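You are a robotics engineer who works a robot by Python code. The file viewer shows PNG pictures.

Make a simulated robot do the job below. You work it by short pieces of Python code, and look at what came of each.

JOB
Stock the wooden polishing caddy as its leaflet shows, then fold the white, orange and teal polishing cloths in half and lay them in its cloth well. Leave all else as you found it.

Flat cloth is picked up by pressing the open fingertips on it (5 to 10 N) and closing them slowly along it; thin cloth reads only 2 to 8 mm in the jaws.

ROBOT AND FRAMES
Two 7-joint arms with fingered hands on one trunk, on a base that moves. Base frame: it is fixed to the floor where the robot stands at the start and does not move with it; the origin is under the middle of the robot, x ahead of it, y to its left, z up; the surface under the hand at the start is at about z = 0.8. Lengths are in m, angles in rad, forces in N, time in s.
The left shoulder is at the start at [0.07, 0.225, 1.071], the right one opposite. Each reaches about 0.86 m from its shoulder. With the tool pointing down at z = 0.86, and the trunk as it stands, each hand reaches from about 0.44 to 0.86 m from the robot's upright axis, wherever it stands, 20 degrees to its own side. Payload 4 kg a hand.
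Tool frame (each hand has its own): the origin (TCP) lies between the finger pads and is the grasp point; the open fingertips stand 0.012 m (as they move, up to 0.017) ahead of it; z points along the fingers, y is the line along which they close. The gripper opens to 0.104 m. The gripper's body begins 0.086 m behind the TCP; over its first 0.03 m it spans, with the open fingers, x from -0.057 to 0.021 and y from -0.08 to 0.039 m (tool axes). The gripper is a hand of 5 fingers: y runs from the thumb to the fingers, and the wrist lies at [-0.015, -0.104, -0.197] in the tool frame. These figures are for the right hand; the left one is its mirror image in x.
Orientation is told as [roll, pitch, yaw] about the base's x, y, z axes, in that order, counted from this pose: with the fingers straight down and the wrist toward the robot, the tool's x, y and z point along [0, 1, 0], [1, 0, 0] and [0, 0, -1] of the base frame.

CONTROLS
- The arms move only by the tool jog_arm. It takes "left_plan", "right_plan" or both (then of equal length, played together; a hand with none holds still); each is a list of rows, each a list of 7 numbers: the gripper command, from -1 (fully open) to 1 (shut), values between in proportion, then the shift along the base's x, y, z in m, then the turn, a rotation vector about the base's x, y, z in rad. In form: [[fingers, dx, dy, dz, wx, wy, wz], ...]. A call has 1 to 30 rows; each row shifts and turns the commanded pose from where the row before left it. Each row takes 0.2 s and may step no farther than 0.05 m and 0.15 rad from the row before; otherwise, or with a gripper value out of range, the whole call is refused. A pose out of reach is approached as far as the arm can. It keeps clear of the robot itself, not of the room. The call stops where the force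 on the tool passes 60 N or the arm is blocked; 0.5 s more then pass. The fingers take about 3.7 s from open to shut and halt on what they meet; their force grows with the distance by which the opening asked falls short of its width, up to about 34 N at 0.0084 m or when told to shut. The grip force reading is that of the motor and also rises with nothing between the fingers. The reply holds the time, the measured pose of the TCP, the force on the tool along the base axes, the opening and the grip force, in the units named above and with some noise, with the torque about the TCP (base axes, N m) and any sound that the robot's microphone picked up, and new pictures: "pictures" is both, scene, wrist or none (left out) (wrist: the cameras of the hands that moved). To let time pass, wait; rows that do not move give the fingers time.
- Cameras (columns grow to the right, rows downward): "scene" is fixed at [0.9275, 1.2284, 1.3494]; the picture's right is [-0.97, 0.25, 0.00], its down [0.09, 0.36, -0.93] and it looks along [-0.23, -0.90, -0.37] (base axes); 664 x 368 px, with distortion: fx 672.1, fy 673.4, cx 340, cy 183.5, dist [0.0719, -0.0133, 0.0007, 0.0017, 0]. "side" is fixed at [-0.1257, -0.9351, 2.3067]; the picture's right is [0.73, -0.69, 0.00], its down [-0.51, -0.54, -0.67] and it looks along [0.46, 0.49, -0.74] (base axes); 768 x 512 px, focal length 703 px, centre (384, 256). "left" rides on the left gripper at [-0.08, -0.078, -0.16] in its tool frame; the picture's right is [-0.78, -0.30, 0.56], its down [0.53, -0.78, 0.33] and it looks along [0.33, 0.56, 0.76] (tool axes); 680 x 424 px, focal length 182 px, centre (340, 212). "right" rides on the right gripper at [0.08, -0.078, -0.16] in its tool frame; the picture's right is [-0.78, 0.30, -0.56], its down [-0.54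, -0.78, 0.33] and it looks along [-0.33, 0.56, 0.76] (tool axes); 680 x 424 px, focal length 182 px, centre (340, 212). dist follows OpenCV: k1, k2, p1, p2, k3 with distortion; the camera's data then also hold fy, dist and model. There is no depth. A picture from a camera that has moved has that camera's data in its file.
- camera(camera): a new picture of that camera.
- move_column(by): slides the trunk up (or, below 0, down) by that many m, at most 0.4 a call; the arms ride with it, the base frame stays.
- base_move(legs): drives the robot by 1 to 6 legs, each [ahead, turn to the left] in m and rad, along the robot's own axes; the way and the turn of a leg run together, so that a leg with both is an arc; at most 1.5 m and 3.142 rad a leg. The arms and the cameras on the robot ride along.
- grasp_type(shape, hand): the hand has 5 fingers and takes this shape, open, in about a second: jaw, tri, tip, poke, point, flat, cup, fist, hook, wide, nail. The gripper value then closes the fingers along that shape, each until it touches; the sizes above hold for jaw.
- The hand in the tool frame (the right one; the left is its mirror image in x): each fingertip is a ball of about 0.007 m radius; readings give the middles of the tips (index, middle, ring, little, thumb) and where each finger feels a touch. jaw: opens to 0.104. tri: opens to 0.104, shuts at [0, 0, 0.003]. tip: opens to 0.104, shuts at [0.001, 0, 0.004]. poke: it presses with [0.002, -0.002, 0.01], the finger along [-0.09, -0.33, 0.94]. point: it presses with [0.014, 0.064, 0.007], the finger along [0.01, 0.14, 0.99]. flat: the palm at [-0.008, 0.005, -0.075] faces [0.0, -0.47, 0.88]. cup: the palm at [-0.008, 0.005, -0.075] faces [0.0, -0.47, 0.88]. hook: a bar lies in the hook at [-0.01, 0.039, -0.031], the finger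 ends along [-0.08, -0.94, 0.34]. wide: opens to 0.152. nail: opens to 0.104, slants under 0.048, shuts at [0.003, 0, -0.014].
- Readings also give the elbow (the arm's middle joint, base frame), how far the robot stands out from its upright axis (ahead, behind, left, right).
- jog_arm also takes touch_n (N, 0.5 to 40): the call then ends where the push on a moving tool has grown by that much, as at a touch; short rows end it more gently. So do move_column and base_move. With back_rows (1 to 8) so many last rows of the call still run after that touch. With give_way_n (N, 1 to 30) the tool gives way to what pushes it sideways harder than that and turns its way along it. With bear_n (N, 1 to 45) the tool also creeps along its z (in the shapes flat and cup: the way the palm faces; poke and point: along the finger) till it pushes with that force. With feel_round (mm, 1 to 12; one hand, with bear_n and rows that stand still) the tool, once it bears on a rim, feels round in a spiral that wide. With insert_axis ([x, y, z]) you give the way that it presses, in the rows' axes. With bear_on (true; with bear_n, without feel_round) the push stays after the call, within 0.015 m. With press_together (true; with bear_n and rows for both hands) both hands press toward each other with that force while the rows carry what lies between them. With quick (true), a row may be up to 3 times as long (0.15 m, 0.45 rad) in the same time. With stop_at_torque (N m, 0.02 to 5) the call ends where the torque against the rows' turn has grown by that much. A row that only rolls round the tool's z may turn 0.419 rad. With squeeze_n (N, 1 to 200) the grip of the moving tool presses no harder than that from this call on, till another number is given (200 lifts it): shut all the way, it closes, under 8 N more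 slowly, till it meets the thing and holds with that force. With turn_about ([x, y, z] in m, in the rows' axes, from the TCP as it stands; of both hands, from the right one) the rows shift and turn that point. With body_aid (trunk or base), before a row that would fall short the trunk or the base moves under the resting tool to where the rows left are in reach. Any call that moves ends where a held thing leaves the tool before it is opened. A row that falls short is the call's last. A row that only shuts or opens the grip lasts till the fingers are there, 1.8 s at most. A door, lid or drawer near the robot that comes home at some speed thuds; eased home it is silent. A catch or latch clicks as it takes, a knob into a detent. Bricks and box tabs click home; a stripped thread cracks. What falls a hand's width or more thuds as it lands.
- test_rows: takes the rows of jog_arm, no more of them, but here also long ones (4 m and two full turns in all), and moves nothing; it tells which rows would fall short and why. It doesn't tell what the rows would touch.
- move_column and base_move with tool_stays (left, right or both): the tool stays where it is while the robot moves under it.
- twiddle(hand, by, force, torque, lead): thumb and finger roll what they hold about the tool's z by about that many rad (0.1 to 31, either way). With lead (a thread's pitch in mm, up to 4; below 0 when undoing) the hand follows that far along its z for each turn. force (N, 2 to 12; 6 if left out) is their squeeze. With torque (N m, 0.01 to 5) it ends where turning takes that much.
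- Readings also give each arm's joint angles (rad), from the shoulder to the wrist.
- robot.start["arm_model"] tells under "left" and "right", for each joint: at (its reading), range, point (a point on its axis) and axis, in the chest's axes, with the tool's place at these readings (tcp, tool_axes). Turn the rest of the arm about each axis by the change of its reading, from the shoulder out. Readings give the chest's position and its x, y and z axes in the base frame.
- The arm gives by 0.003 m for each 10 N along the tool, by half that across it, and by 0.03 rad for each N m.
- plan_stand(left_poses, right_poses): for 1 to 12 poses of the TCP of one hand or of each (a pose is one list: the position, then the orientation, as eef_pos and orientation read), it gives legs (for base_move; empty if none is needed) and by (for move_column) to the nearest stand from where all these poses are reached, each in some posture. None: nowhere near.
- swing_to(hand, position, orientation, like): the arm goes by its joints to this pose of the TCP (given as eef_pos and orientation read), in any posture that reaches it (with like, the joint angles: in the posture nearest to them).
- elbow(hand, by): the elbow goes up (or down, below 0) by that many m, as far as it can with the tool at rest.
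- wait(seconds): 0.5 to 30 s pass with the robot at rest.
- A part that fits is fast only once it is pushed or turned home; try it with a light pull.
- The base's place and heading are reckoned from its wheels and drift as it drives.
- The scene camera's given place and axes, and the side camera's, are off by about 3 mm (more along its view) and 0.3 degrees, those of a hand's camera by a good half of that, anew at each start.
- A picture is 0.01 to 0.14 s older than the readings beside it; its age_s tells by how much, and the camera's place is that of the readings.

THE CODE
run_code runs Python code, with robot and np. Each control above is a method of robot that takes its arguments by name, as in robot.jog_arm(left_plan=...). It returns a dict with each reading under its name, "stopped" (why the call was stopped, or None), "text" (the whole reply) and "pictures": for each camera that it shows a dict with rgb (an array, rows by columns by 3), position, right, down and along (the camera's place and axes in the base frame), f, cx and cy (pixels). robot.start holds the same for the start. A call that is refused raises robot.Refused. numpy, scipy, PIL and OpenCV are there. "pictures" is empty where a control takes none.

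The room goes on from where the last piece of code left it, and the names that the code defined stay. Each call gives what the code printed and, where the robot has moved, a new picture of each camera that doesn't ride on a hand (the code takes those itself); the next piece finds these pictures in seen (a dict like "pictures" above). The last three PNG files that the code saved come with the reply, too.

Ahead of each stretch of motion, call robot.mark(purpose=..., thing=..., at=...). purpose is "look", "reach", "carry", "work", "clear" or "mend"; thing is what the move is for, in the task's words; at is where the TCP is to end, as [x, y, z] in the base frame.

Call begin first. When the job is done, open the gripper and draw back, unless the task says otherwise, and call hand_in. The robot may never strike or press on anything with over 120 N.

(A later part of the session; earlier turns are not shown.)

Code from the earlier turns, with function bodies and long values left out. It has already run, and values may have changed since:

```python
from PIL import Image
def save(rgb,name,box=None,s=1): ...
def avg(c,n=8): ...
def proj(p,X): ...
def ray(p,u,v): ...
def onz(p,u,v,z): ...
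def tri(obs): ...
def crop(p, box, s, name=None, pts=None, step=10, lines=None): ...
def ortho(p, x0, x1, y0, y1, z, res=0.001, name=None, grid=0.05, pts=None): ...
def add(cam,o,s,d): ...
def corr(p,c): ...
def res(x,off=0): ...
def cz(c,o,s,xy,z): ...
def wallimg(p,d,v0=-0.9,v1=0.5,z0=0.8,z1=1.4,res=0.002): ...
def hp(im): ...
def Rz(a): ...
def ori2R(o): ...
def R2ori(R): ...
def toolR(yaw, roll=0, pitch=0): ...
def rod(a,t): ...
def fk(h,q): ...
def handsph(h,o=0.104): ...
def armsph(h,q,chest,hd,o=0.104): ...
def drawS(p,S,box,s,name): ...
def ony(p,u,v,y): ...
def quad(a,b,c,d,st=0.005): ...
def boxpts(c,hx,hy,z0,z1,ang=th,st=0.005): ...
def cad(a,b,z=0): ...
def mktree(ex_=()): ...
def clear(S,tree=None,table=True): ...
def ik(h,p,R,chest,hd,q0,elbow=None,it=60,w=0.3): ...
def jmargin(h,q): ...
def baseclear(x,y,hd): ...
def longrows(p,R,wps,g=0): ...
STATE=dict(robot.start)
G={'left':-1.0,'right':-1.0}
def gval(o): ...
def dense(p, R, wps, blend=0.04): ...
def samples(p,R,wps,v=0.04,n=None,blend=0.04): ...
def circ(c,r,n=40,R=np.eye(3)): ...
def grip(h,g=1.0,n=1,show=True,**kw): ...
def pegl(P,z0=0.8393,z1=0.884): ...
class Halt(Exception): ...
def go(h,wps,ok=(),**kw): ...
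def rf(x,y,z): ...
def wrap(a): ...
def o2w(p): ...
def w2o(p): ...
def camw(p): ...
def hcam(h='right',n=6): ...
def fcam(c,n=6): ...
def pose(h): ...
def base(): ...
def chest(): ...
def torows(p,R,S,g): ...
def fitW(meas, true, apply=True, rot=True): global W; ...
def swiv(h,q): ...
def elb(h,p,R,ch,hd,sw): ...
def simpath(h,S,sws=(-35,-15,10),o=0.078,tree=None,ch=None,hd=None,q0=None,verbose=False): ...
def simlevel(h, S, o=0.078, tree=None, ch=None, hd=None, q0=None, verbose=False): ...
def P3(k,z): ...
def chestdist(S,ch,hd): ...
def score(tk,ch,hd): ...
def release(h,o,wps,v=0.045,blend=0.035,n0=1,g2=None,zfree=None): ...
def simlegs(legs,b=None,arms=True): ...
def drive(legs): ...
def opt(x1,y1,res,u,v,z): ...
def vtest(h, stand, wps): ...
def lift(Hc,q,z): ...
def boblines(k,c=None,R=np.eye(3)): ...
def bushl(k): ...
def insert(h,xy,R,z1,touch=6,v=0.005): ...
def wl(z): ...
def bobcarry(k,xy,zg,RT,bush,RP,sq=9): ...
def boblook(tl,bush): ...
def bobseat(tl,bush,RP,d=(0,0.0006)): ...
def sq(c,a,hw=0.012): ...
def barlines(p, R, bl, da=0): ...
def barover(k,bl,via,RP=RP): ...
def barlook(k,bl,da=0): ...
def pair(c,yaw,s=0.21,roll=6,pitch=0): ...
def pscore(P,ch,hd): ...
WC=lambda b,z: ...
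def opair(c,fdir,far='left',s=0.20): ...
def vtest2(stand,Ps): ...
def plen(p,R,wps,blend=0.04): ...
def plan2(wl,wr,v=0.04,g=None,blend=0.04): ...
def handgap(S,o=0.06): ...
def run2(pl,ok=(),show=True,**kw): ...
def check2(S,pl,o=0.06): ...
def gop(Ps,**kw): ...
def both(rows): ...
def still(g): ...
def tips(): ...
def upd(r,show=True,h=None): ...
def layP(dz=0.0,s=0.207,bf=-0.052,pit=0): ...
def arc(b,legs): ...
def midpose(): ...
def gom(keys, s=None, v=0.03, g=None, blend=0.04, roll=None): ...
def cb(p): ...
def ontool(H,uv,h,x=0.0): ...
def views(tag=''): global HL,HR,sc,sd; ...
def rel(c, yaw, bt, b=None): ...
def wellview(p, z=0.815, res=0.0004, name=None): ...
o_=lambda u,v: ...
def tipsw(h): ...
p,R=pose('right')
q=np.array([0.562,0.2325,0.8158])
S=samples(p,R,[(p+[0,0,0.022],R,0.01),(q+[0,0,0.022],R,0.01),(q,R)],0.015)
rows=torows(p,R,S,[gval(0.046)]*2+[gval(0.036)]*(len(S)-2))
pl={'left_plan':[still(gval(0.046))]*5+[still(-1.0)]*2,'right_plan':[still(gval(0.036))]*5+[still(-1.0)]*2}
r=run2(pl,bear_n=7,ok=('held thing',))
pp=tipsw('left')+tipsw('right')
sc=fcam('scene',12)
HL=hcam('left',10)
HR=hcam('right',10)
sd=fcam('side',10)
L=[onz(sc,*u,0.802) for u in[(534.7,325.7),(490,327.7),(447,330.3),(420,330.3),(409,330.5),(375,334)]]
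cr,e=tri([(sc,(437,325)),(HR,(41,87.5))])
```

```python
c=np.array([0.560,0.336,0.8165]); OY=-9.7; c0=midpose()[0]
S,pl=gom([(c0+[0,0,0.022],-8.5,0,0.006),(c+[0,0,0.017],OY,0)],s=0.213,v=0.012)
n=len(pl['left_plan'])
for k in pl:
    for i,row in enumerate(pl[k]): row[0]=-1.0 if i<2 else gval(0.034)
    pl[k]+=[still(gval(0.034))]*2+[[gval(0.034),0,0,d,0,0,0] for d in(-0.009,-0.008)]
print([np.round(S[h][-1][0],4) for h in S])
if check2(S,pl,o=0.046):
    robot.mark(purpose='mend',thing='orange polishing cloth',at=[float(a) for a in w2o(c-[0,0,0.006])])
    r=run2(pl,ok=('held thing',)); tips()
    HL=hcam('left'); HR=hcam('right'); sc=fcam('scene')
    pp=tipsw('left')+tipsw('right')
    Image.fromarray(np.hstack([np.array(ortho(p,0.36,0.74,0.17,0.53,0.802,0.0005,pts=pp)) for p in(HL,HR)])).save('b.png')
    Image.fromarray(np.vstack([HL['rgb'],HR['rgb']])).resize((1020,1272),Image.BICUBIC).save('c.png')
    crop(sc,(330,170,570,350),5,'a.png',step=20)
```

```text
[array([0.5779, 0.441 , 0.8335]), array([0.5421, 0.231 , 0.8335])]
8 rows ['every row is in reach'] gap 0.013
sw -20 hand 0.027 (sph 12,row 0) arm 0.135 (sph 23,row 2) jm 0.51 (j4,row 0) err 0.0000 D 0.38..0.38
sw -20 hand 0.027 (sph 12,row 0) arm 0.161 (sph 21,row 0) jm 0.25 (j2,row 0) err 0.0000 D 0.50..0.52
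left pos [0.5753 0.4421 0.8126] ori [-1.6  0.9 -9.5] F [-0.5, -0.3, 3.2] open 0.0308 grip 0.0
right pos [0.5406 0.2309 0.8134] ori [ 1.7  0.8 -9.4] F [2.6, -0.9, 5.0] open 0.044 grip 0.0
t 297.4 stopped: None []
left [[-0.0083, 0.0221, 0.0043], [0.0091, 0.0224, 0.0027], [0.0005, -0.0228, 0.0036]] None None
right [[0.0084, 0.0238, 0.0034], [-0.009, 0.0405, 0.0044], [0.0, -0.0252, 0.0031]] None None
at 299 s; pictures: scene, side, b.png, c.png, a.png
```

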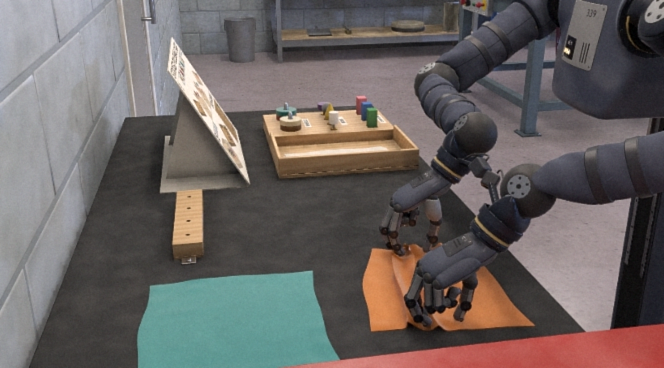

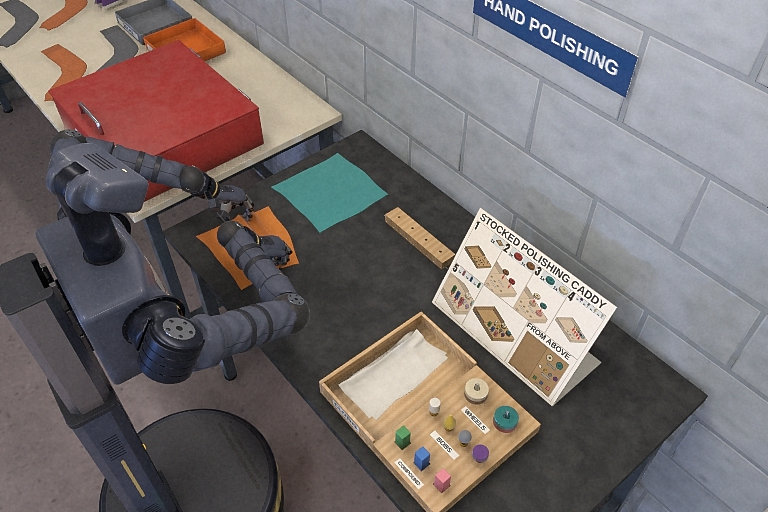

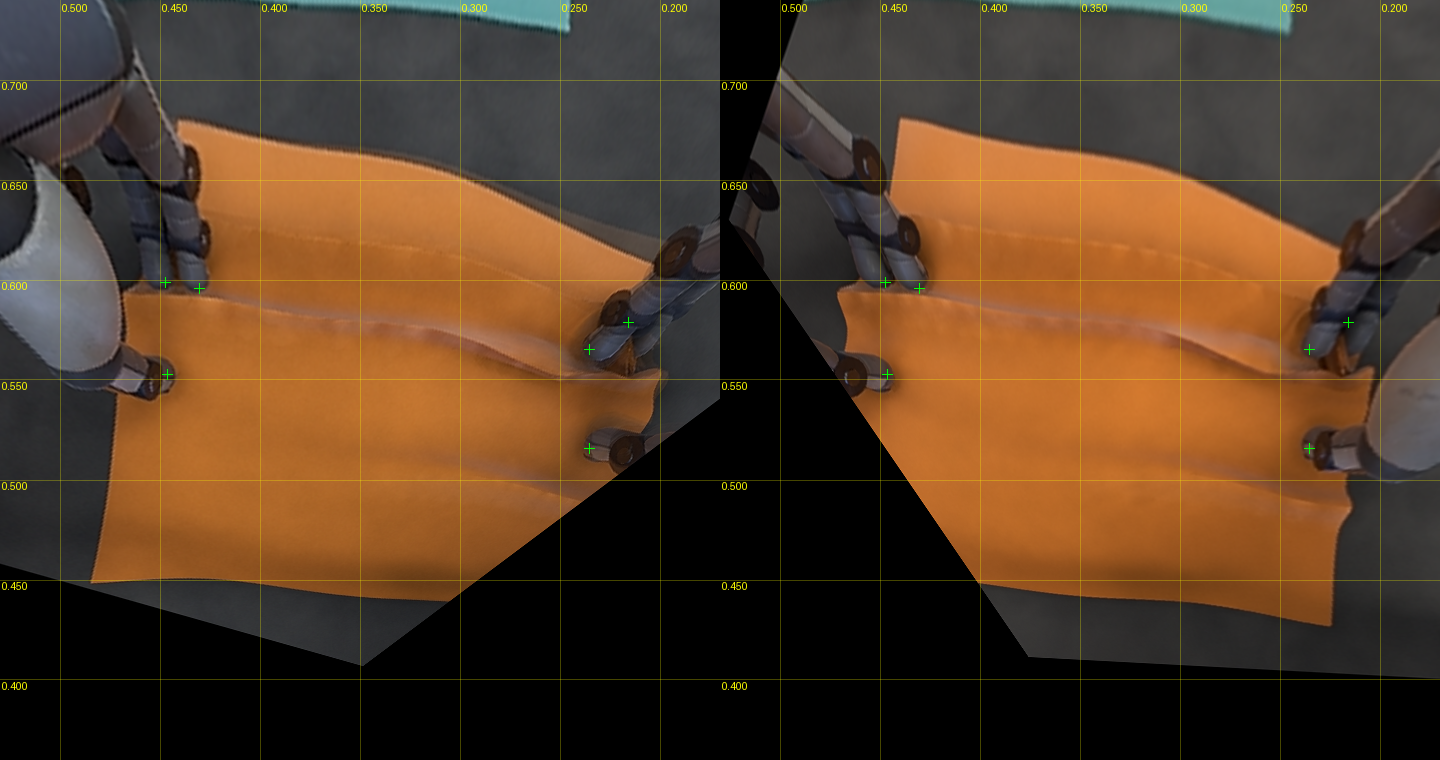

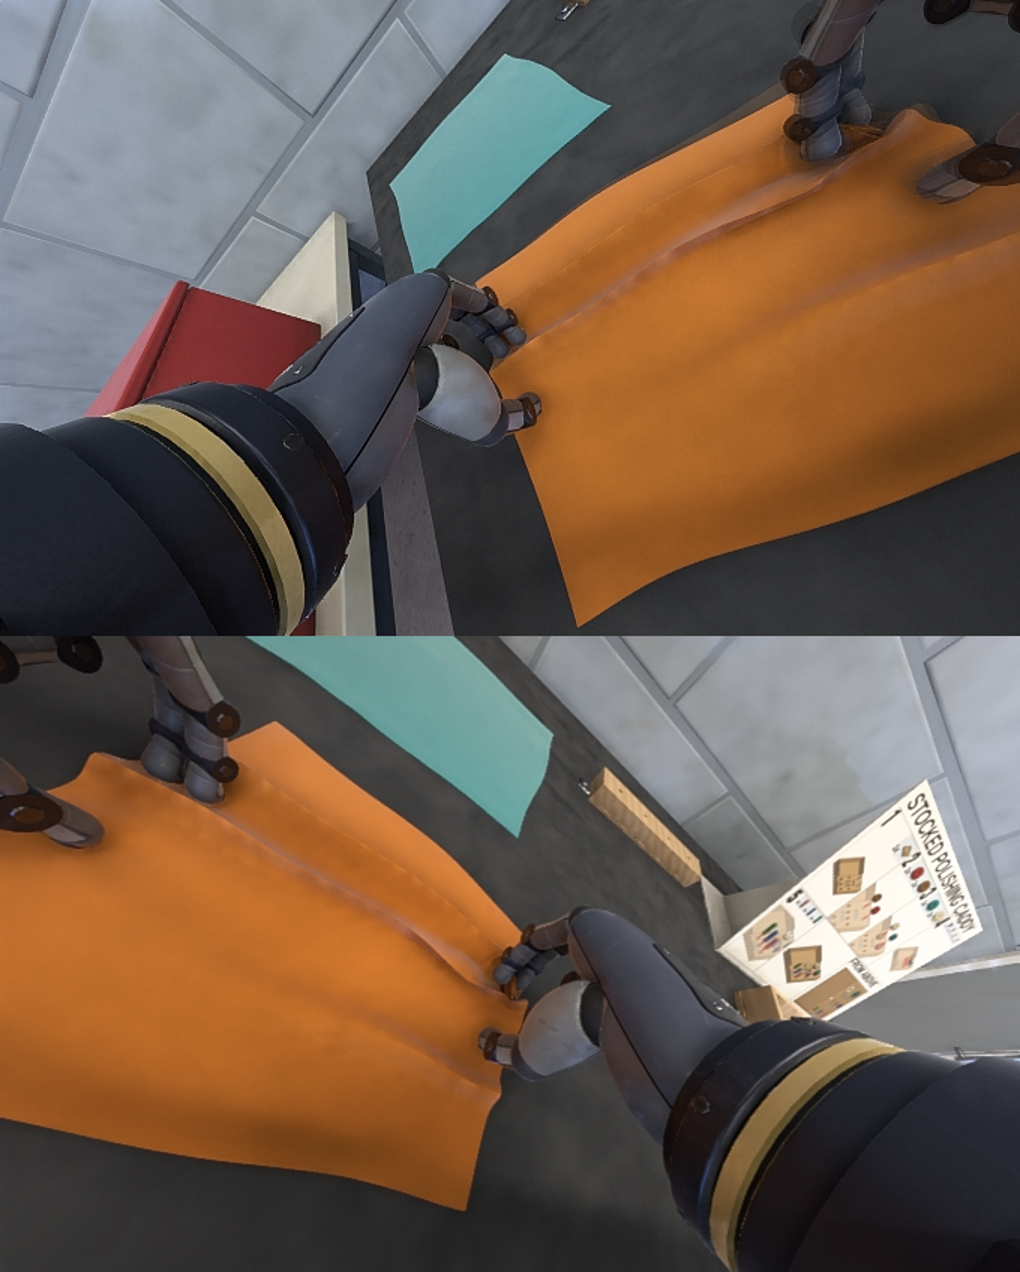

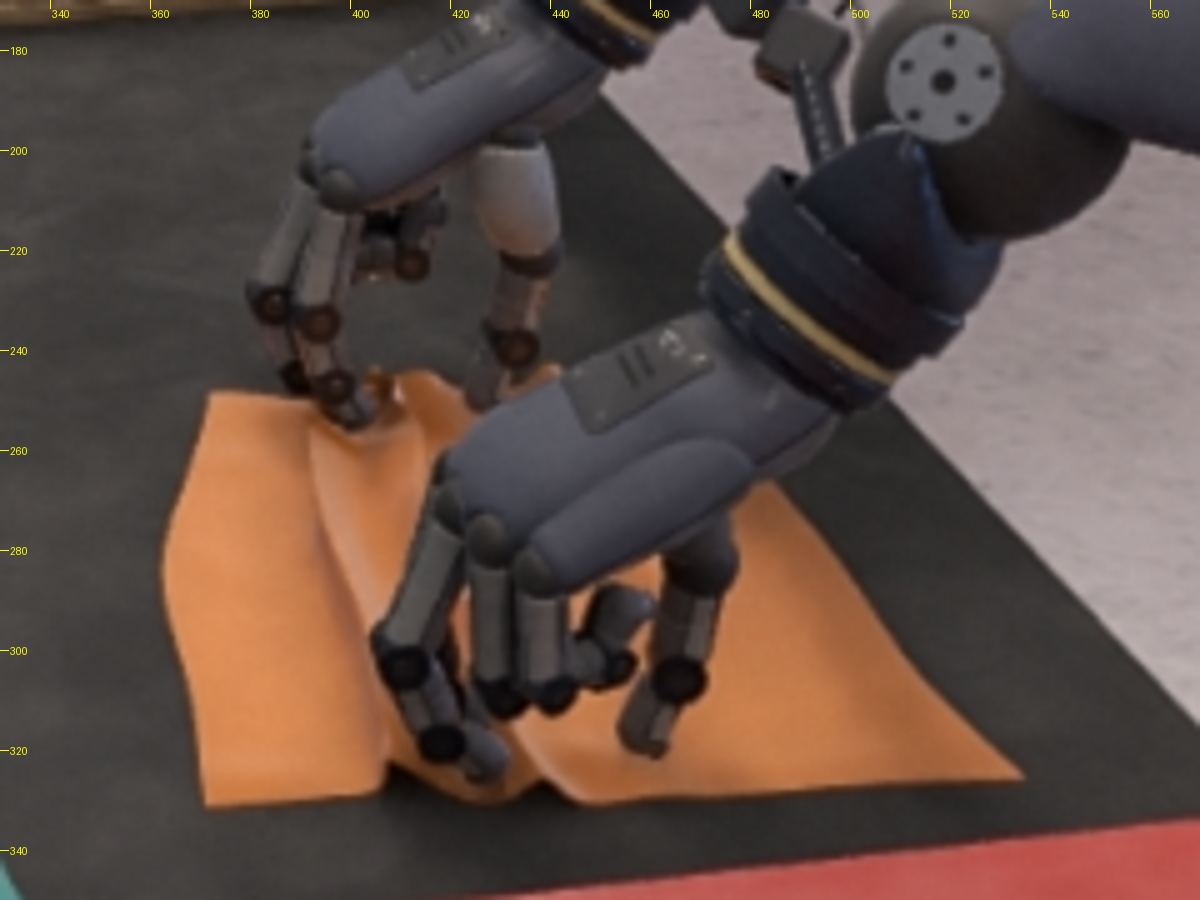

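```python
sc=fcam('scene',12); HL=hcam('left',10); HR=hcam('right',10); sd=fcam('side',10)
crop(sc,(350,225,480,295),10,'a.png',step=10)
crop(HL,(440,30,680,190),5.5,'b.png',step=10)
pp=tipsw('left')+tipsw('right')
Image.fromarray(np.hstack([np.array(ortho(p,0.47,0.67,0.18,0.34,0.805,0.00022,grid=0.02,pts=pp)) for p in(HL,HR)])).save('c.png')
r=upd(robot.wait(seconds=0.5)) if False else None
print(np.round(pp,3))
```

```text
[[0.596 0.43  0.808]
 [0.599 0.447 0.809]
 [0.553 0.446 0.809]
 [0.565 0.235 0.81 ]
 [0.579 0.216 0.808]
 [0.516 0.235 0.811]]
at 299 s; pictures: a.png, b.png, c.png
```

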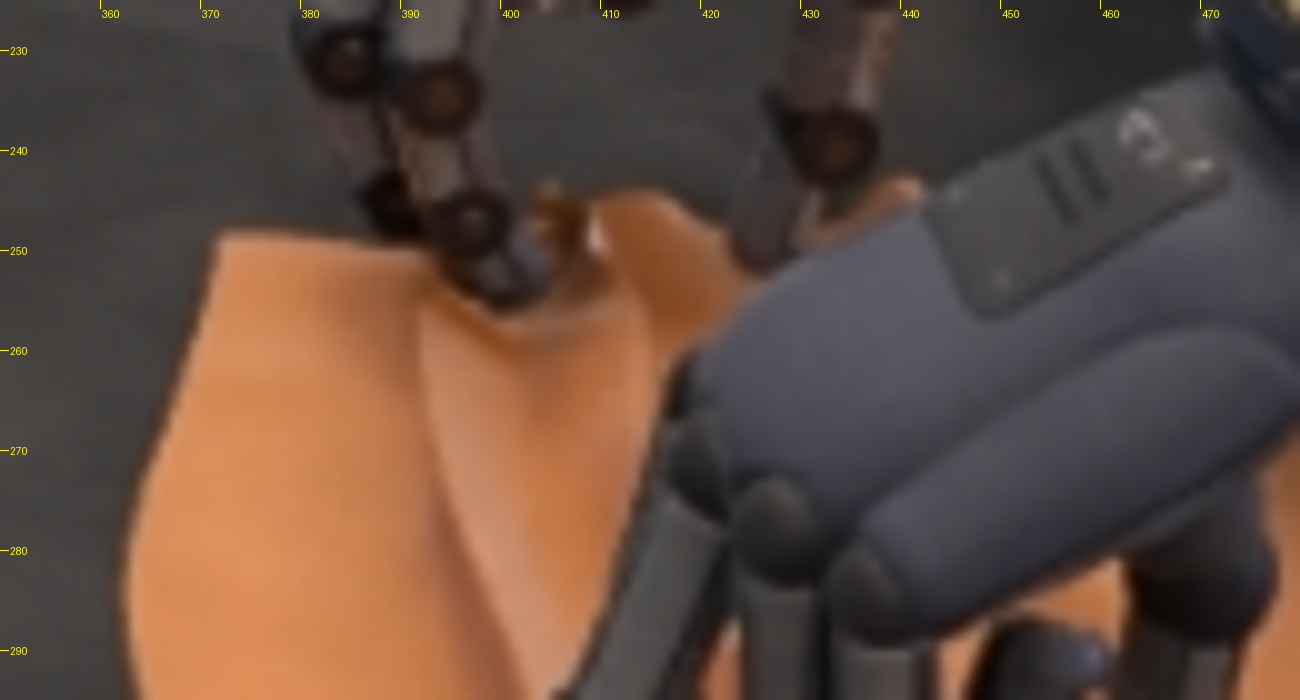

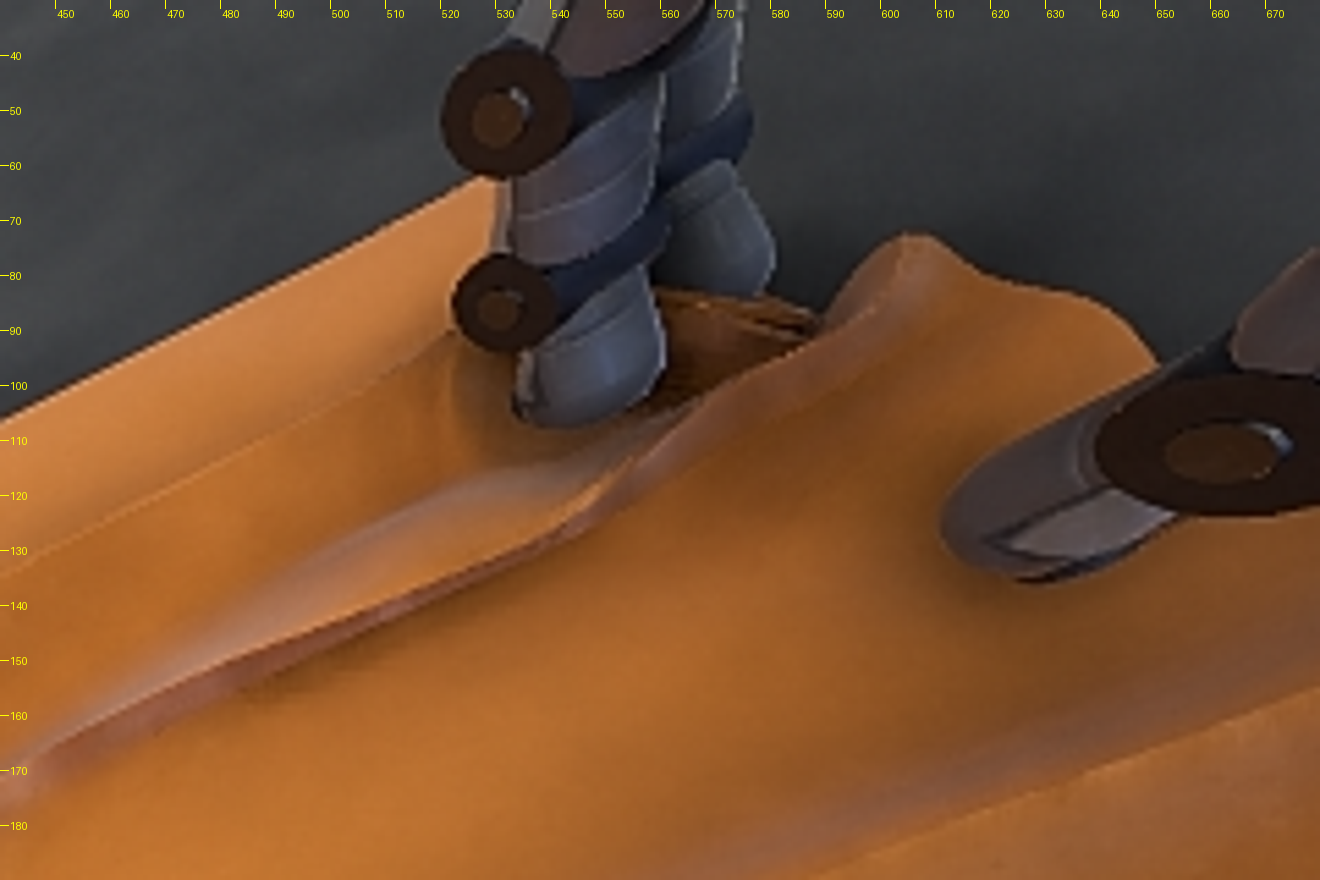

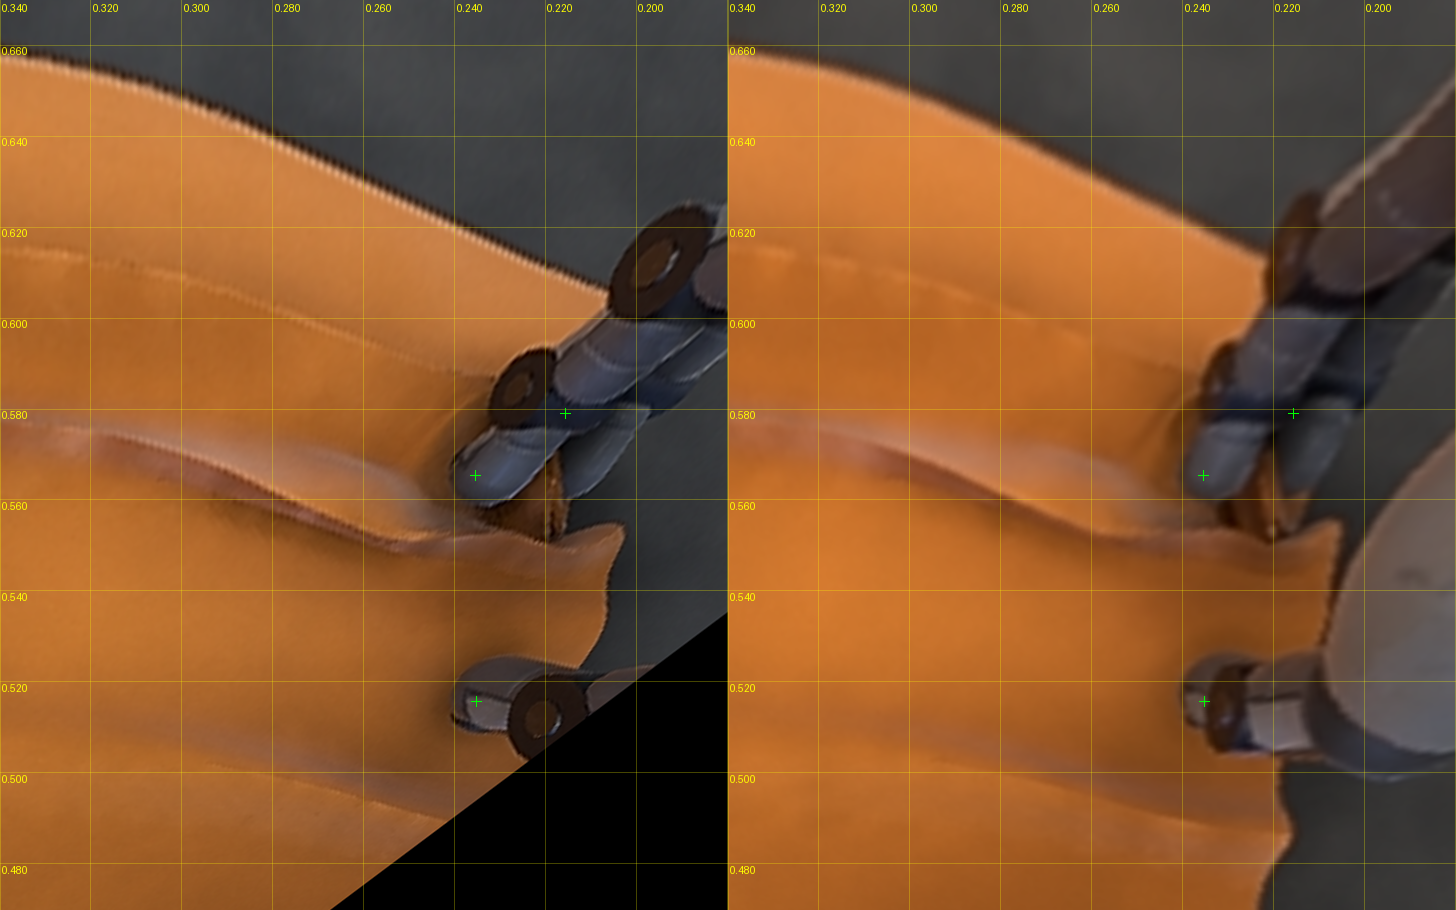

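```python
p,R=pose('right'); R1=toolR(-9.7,1.5,0); q=np.array([0.5268,0.2385,0.8165])
S=samples(p,R,[(p+[0,0,0.021],R1,0.006),(q+[0,0,0.018],R1,0.006),(q,R1)],0.012)
rows=torows(p,R,S,gval(0.034)); 
for r_ in rows[:1]: r_[3]+=0.0015   # the pressed hand's aim lies a little under its reading
t=robot.test_rows(right_plan=rows)['text']; print([l for l in t.split('\n') if 'fingertips' not in l])
r=upd(robot.jog_arm(right_plan=rows),h='right'); tips()
sc=fcam('scene',8); HL=hcam('left',8); HR=hcam('right',8)
crop(sc,(330,170,570,350),5,'a.png',step=20)
crop(HL,(440,30,680,190),5.5,'b.png',step=10)
pp=tipsw('left')+tipsw('right')
Image.fromarray(np.hstack([np.array(ortho(p,0.36,0.74,0.17,0.53,0.802,0.0005,pts=pp)) for p in(HL,HR)])).save('c.png')
```

```text
['every row is in reach']
right pos [0.5257 0.2385 0.8163] ori [ 1.2  0.2 -9.8] F [-0.3, 0.6, 0.6] open 0.0338 grip 0.0
t 300.4 stopped: None []
left [[-0.0097, 0.024, 0.0038], [0.0094, 0.0254, 0.0037], [-0.0005, -0.0249, 0.0041]] None None
right [[0.0091, 0.0238, 0.0043], [-0.0087, 0.0243, 0.0042], [0.0, -0.0252, 0.0031]] None None
at 300 s; pictures: scene, side, a.png, b.png, c.png
```

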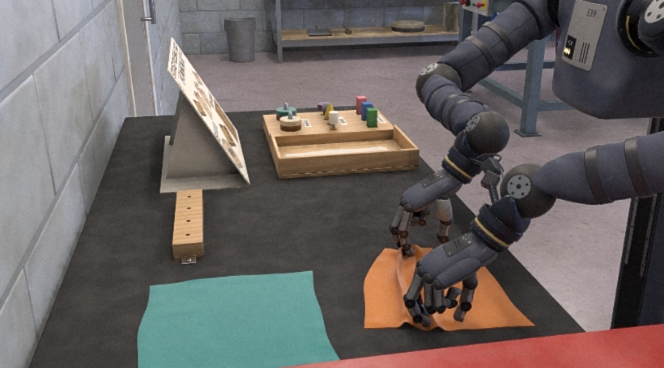

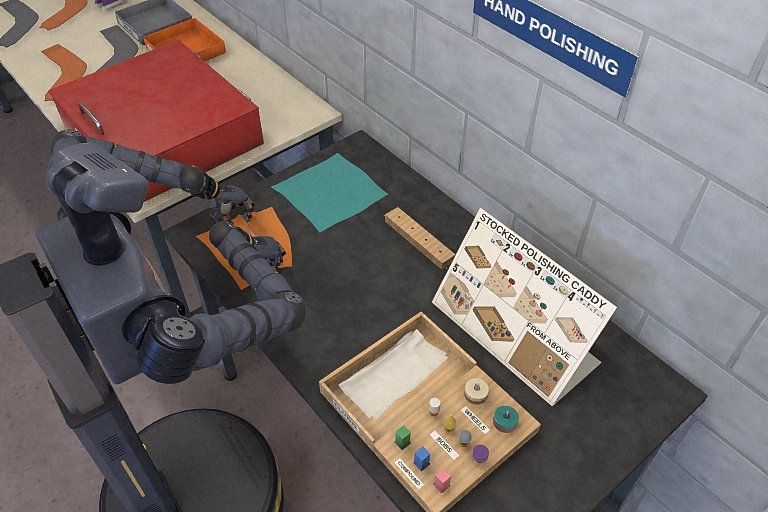

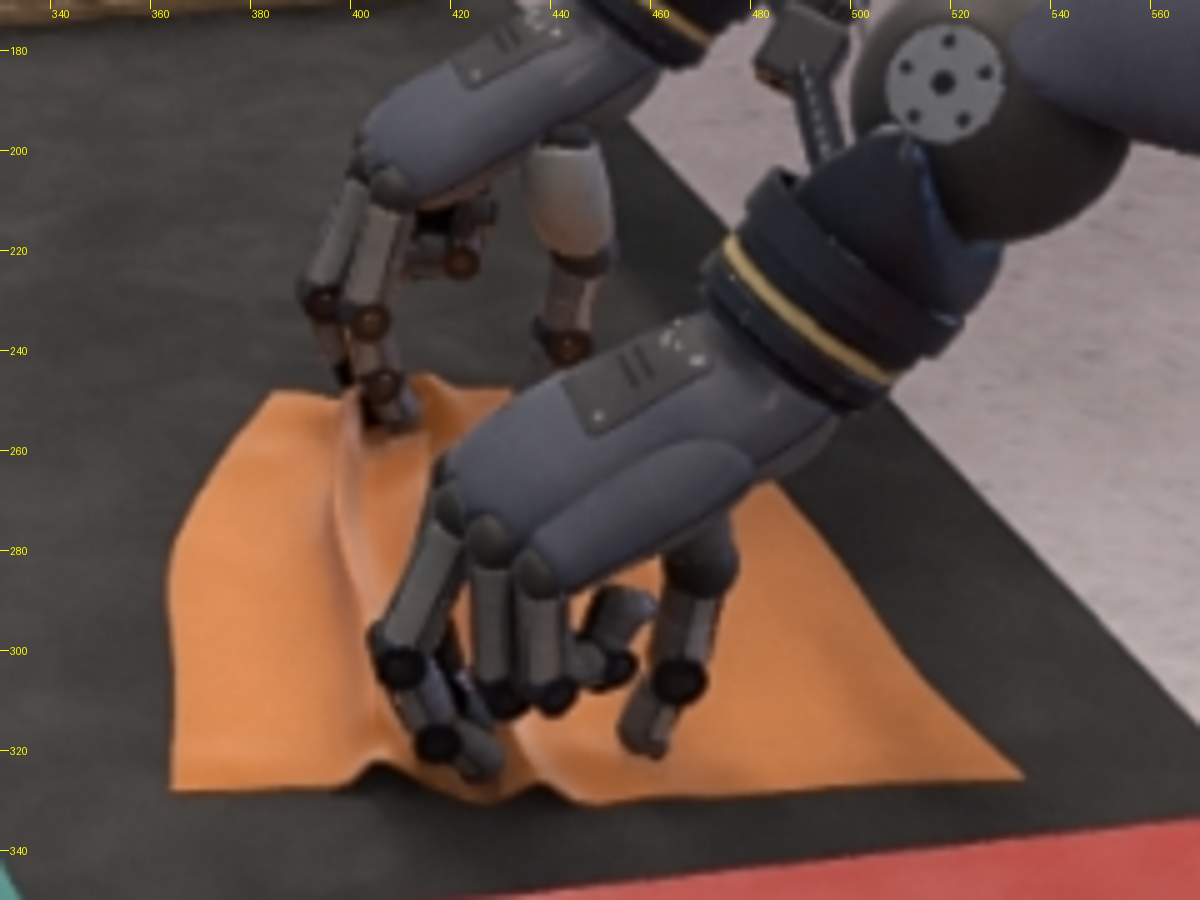

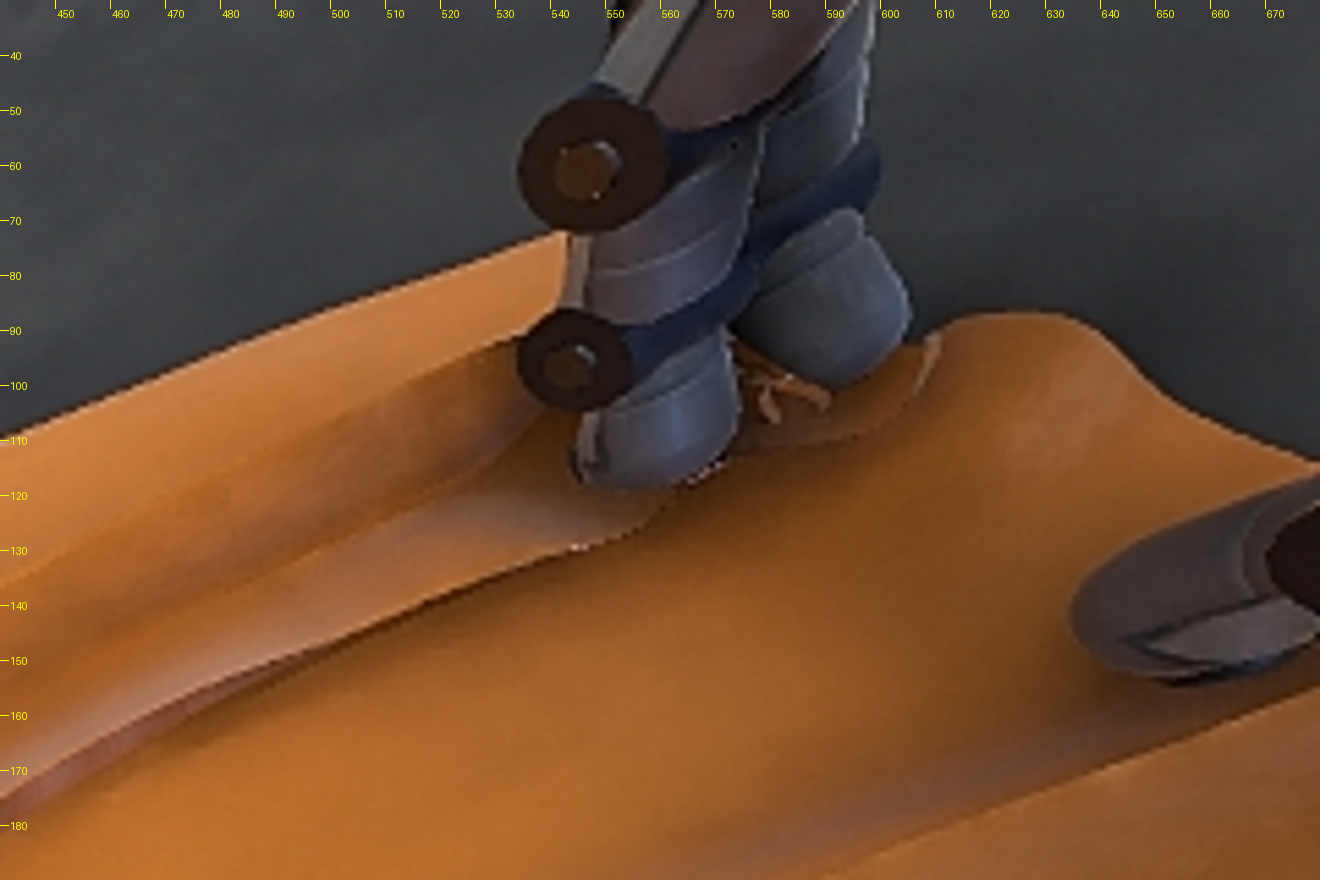

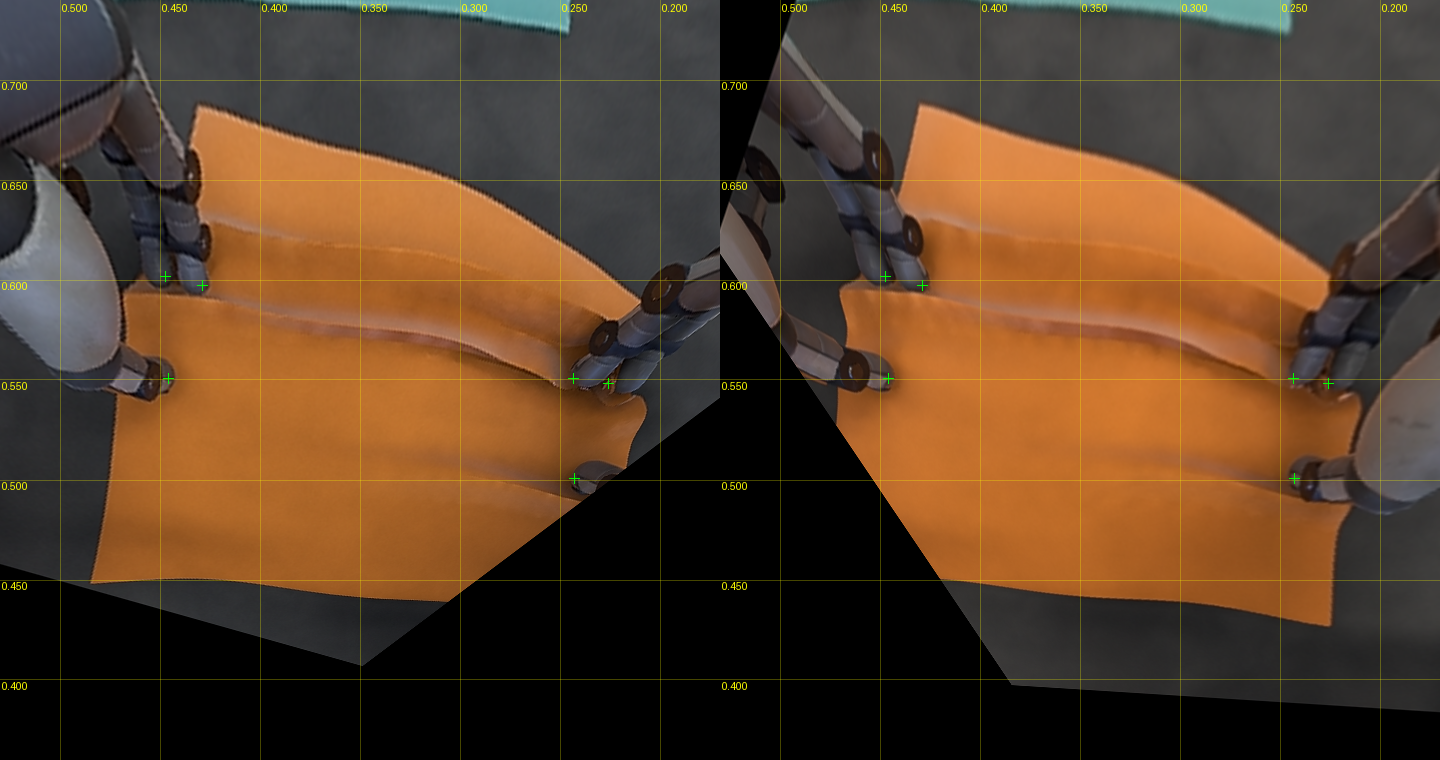

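```python
robot.mark(purpose='mend',thing='orange polishing cloth',at=[float(a) for a in w2o([0.551,0.34,0.81])])
r=run2(both([still(gval(0.034))]*4+[still(1.0)]*2),bear_n=8,squeeze_n=20,ok=('held thing',))
tips()
sc=fcam('scene',8); HL=hcam('left',8); HR=hcam('right',8)
crop(sc,(330,170,570,350),5,'a.png',step=20)
crop(HL,(440,30,680,190),5.5,'b.png',step=10)
crop(HR,(0,40,240,200),5.5,'c.png',step=10)
```

```text
left pos [0.5773 0.4411 0.8126] ori [-1.8  0.4 -9.4] F [-0.2, -1.4, 2.2] open 0.0028 grip 20.3
right pos [0.5263 0.2389 0.8134] ori [ 1.4 -0.3 -9.9] F [0.3, -0.3, 4.6] open 0.0034 grip 0.1
t 303.9 stopped: stopped in row 5 (right hand): the held thing left the tool; the commanded pose is now the measured one []
left [[-0.0092, 0.0013, 0.0035], [0.0088, 0.0108, 0.0013], [0.0015, -0.0022, -0.0004]] None [1.09, 0.25, 7.24]
right [[0.009, 0.0151, 0.0035], [-0.0093, 0.0118, 0.0043], [-0.0003, -0.0035, 0.0026]] None [0.61, -0.07, 6.53]
at 305 s; pictures: scene, side, a.png, b.png, c.png
```

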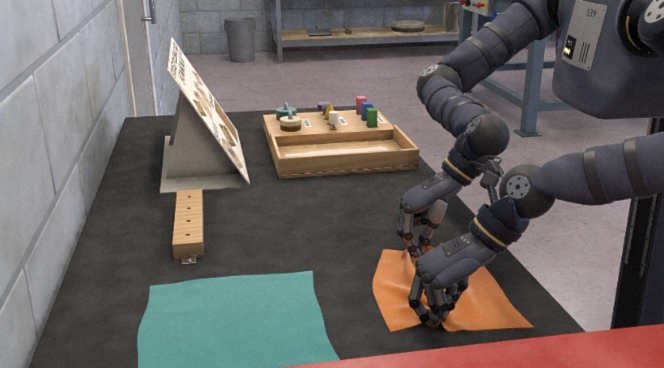

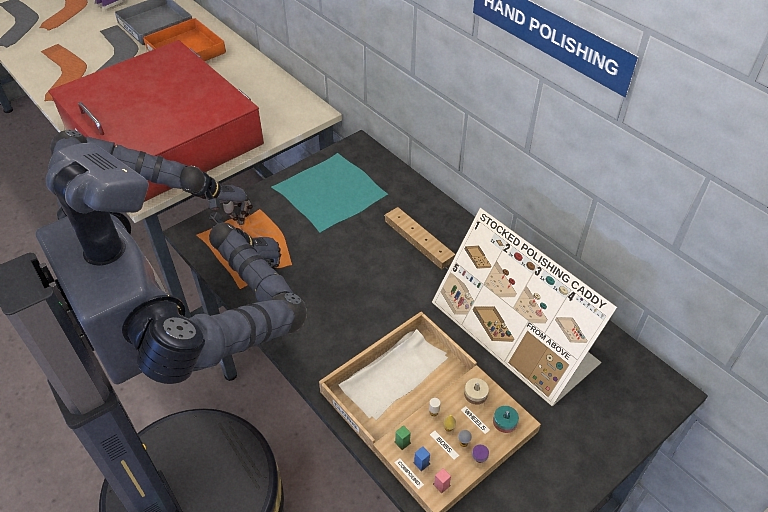

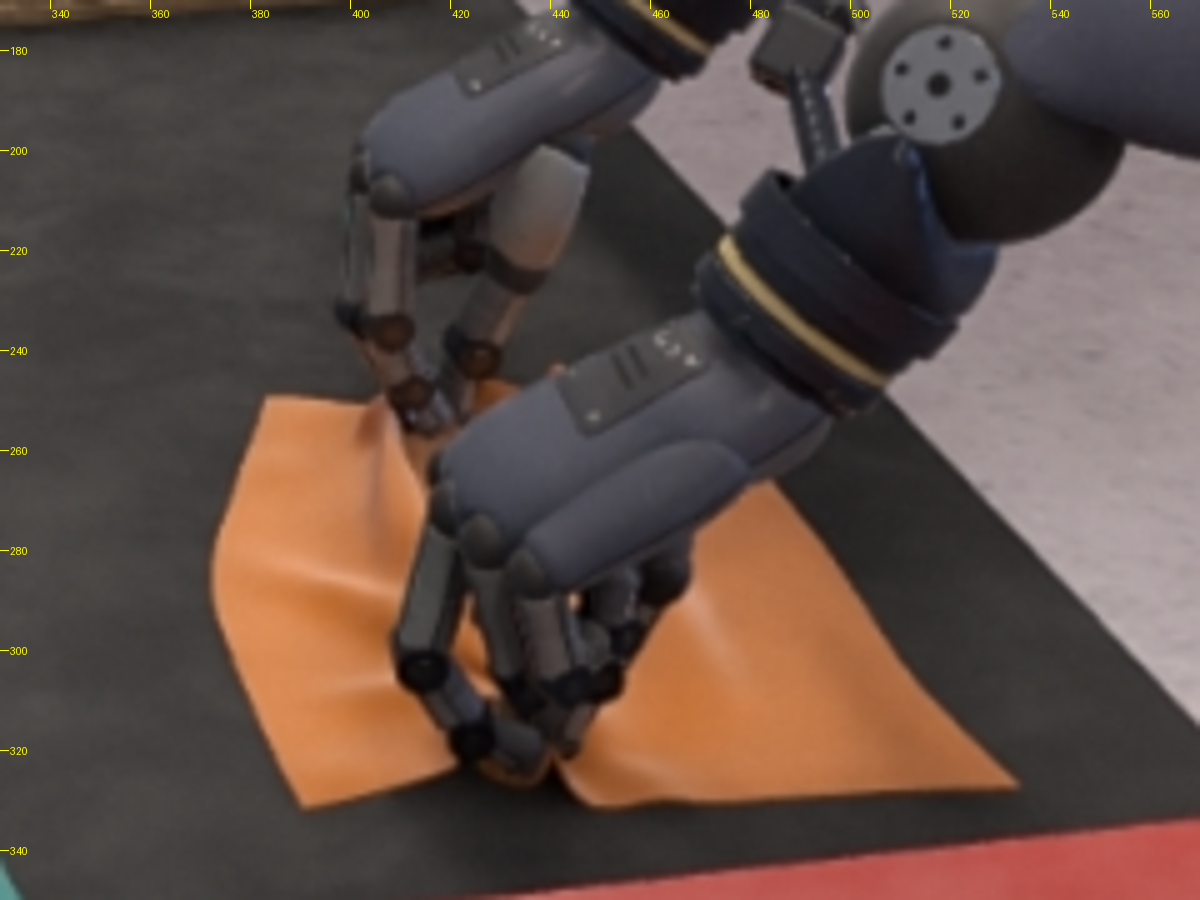

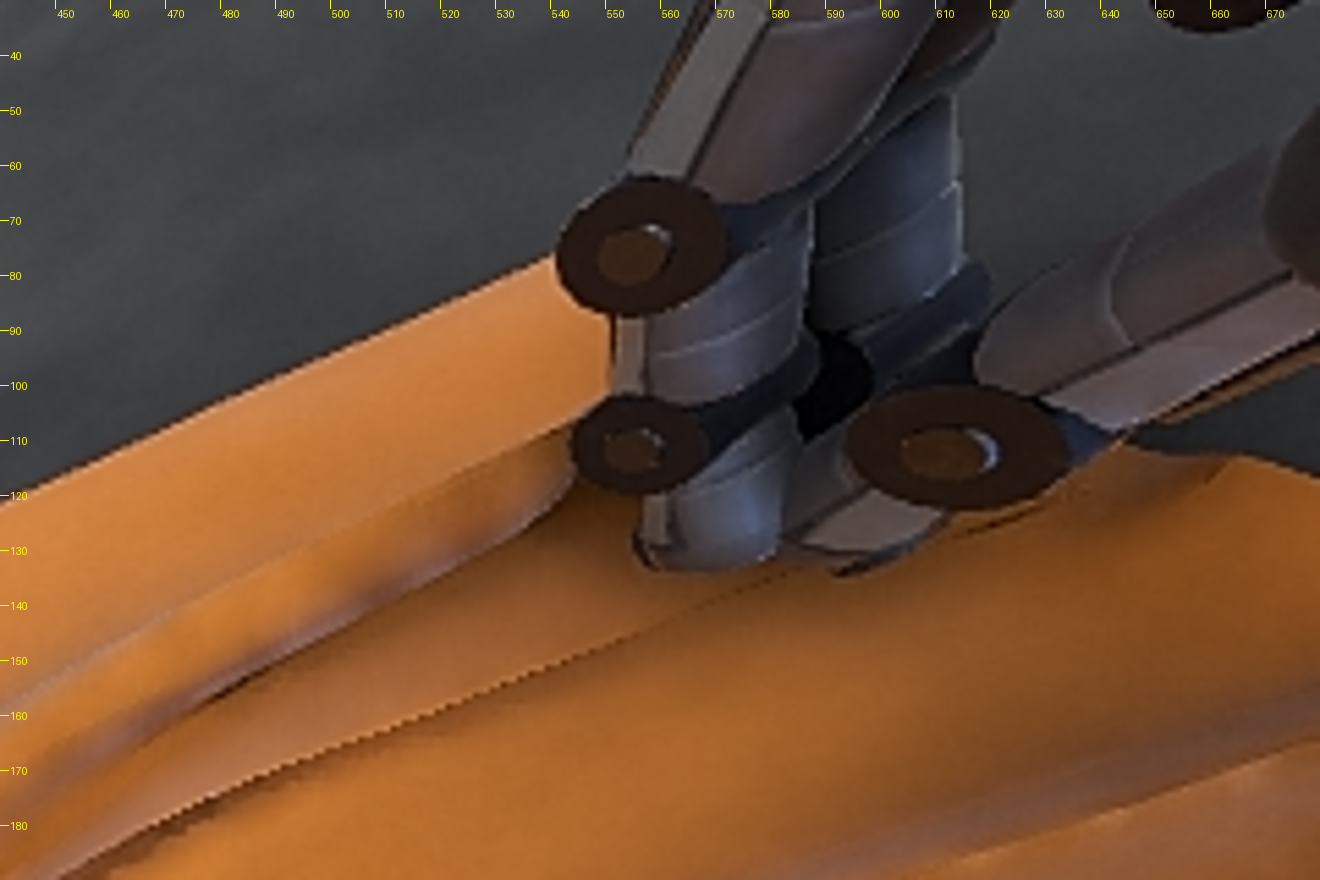

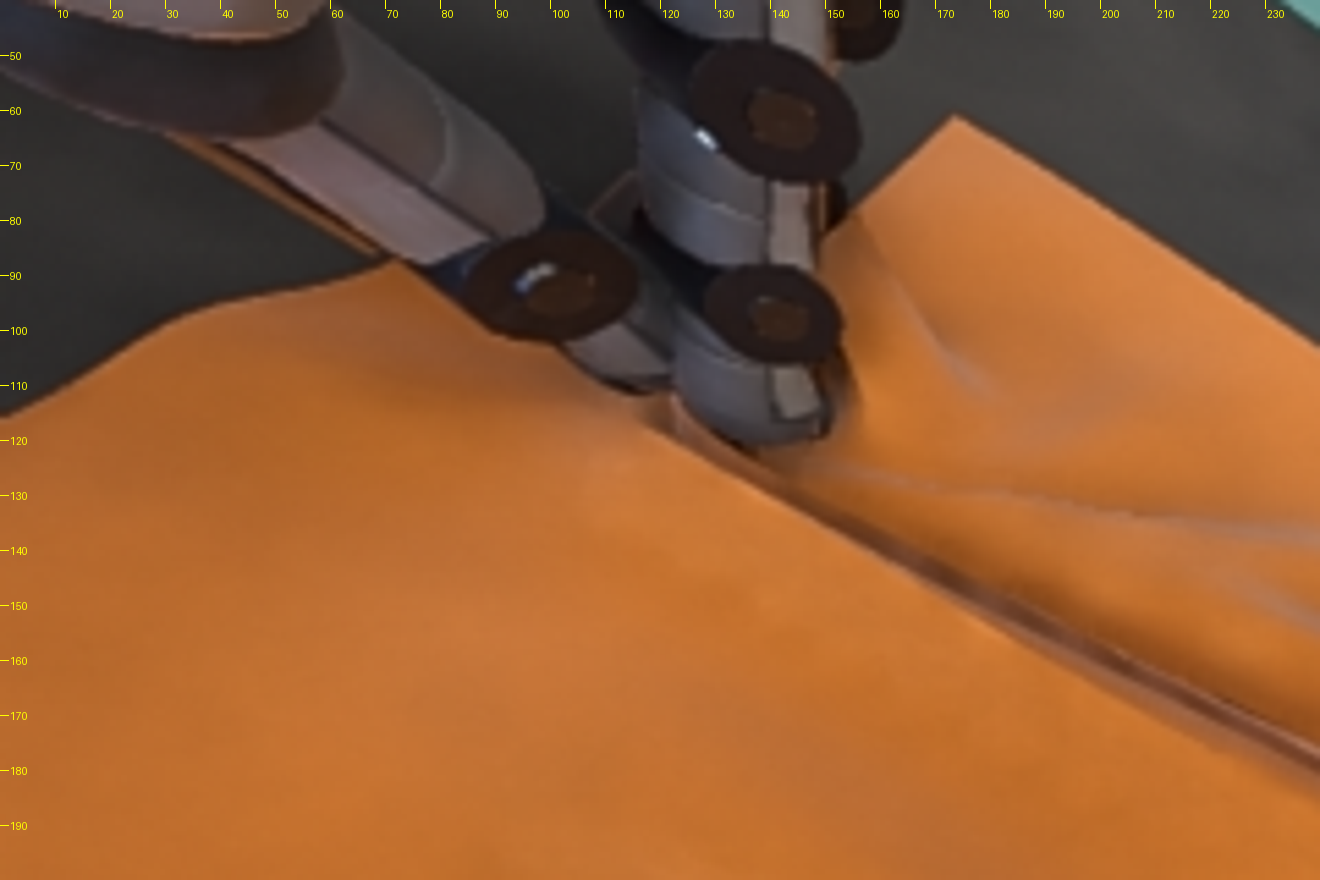

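```python
r=upd(robot.jog_arm(right_plan=[still(1.0)]*2,bear_n=7,squeeze_n=20),h='right'); G['right']=1.0; tips()
if STATE['right_grip force' if 'right_grip force' in STATE else [k for k in STATE if k.startswith('right_grip')][0]]>10:
    r=run2(both([[1.0,0,0,d,0,0,0] for d in(0.005,0.008,0.01,0.012,0.012,0.008)]),ok=('held thing',)); tips()
sc=fcam('scene',8); HL=hcam('left',8); HR=hcam('right',8)
crop(sc,(330,170,570,350),5,'a.png',step=20)
Image.fromarray(np.vstack([HL['rgb'],HR['rgb']])).resize((1020,1272),Image.BICUBIC).save('c.png')
```

```text
right pos [0.5272 0.2385 0.8128] ori [ 1.3 -0.3 -9.9] F [0.1, -1.5, 6.3] open 0.0 grip 19.7
t 305.9 stopped: None []
left [[-0.01, 0.0005, 0.0043], [0.0082, 0.011, 0.0018], [0.0006, -0.0009, 0.0]] None [-0.23, -0.93, 2.73]
right [[0.0092, 0.0116, 0.0024], [-0.0071, 0.0052, 0.0028], [0.0027, 0.0053, 0.0023]] None [0.13, -1.41, 5.45]
Traceback (most recent call last):
  File "code100", line 2, in <module>
    if STATE['right_grip force' if 'right_grip force' in STATE else [k for k in STATE if k.startswith('right_grip')][0]]>10:
                                                                    ~~~~~~~~~~~~~~~~~~~~~~~~~~~~~~~~~~~~~~~~~~~~~~~~^^^
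IndexError: list index out of range
at 306 s; pictures: scene, side
```

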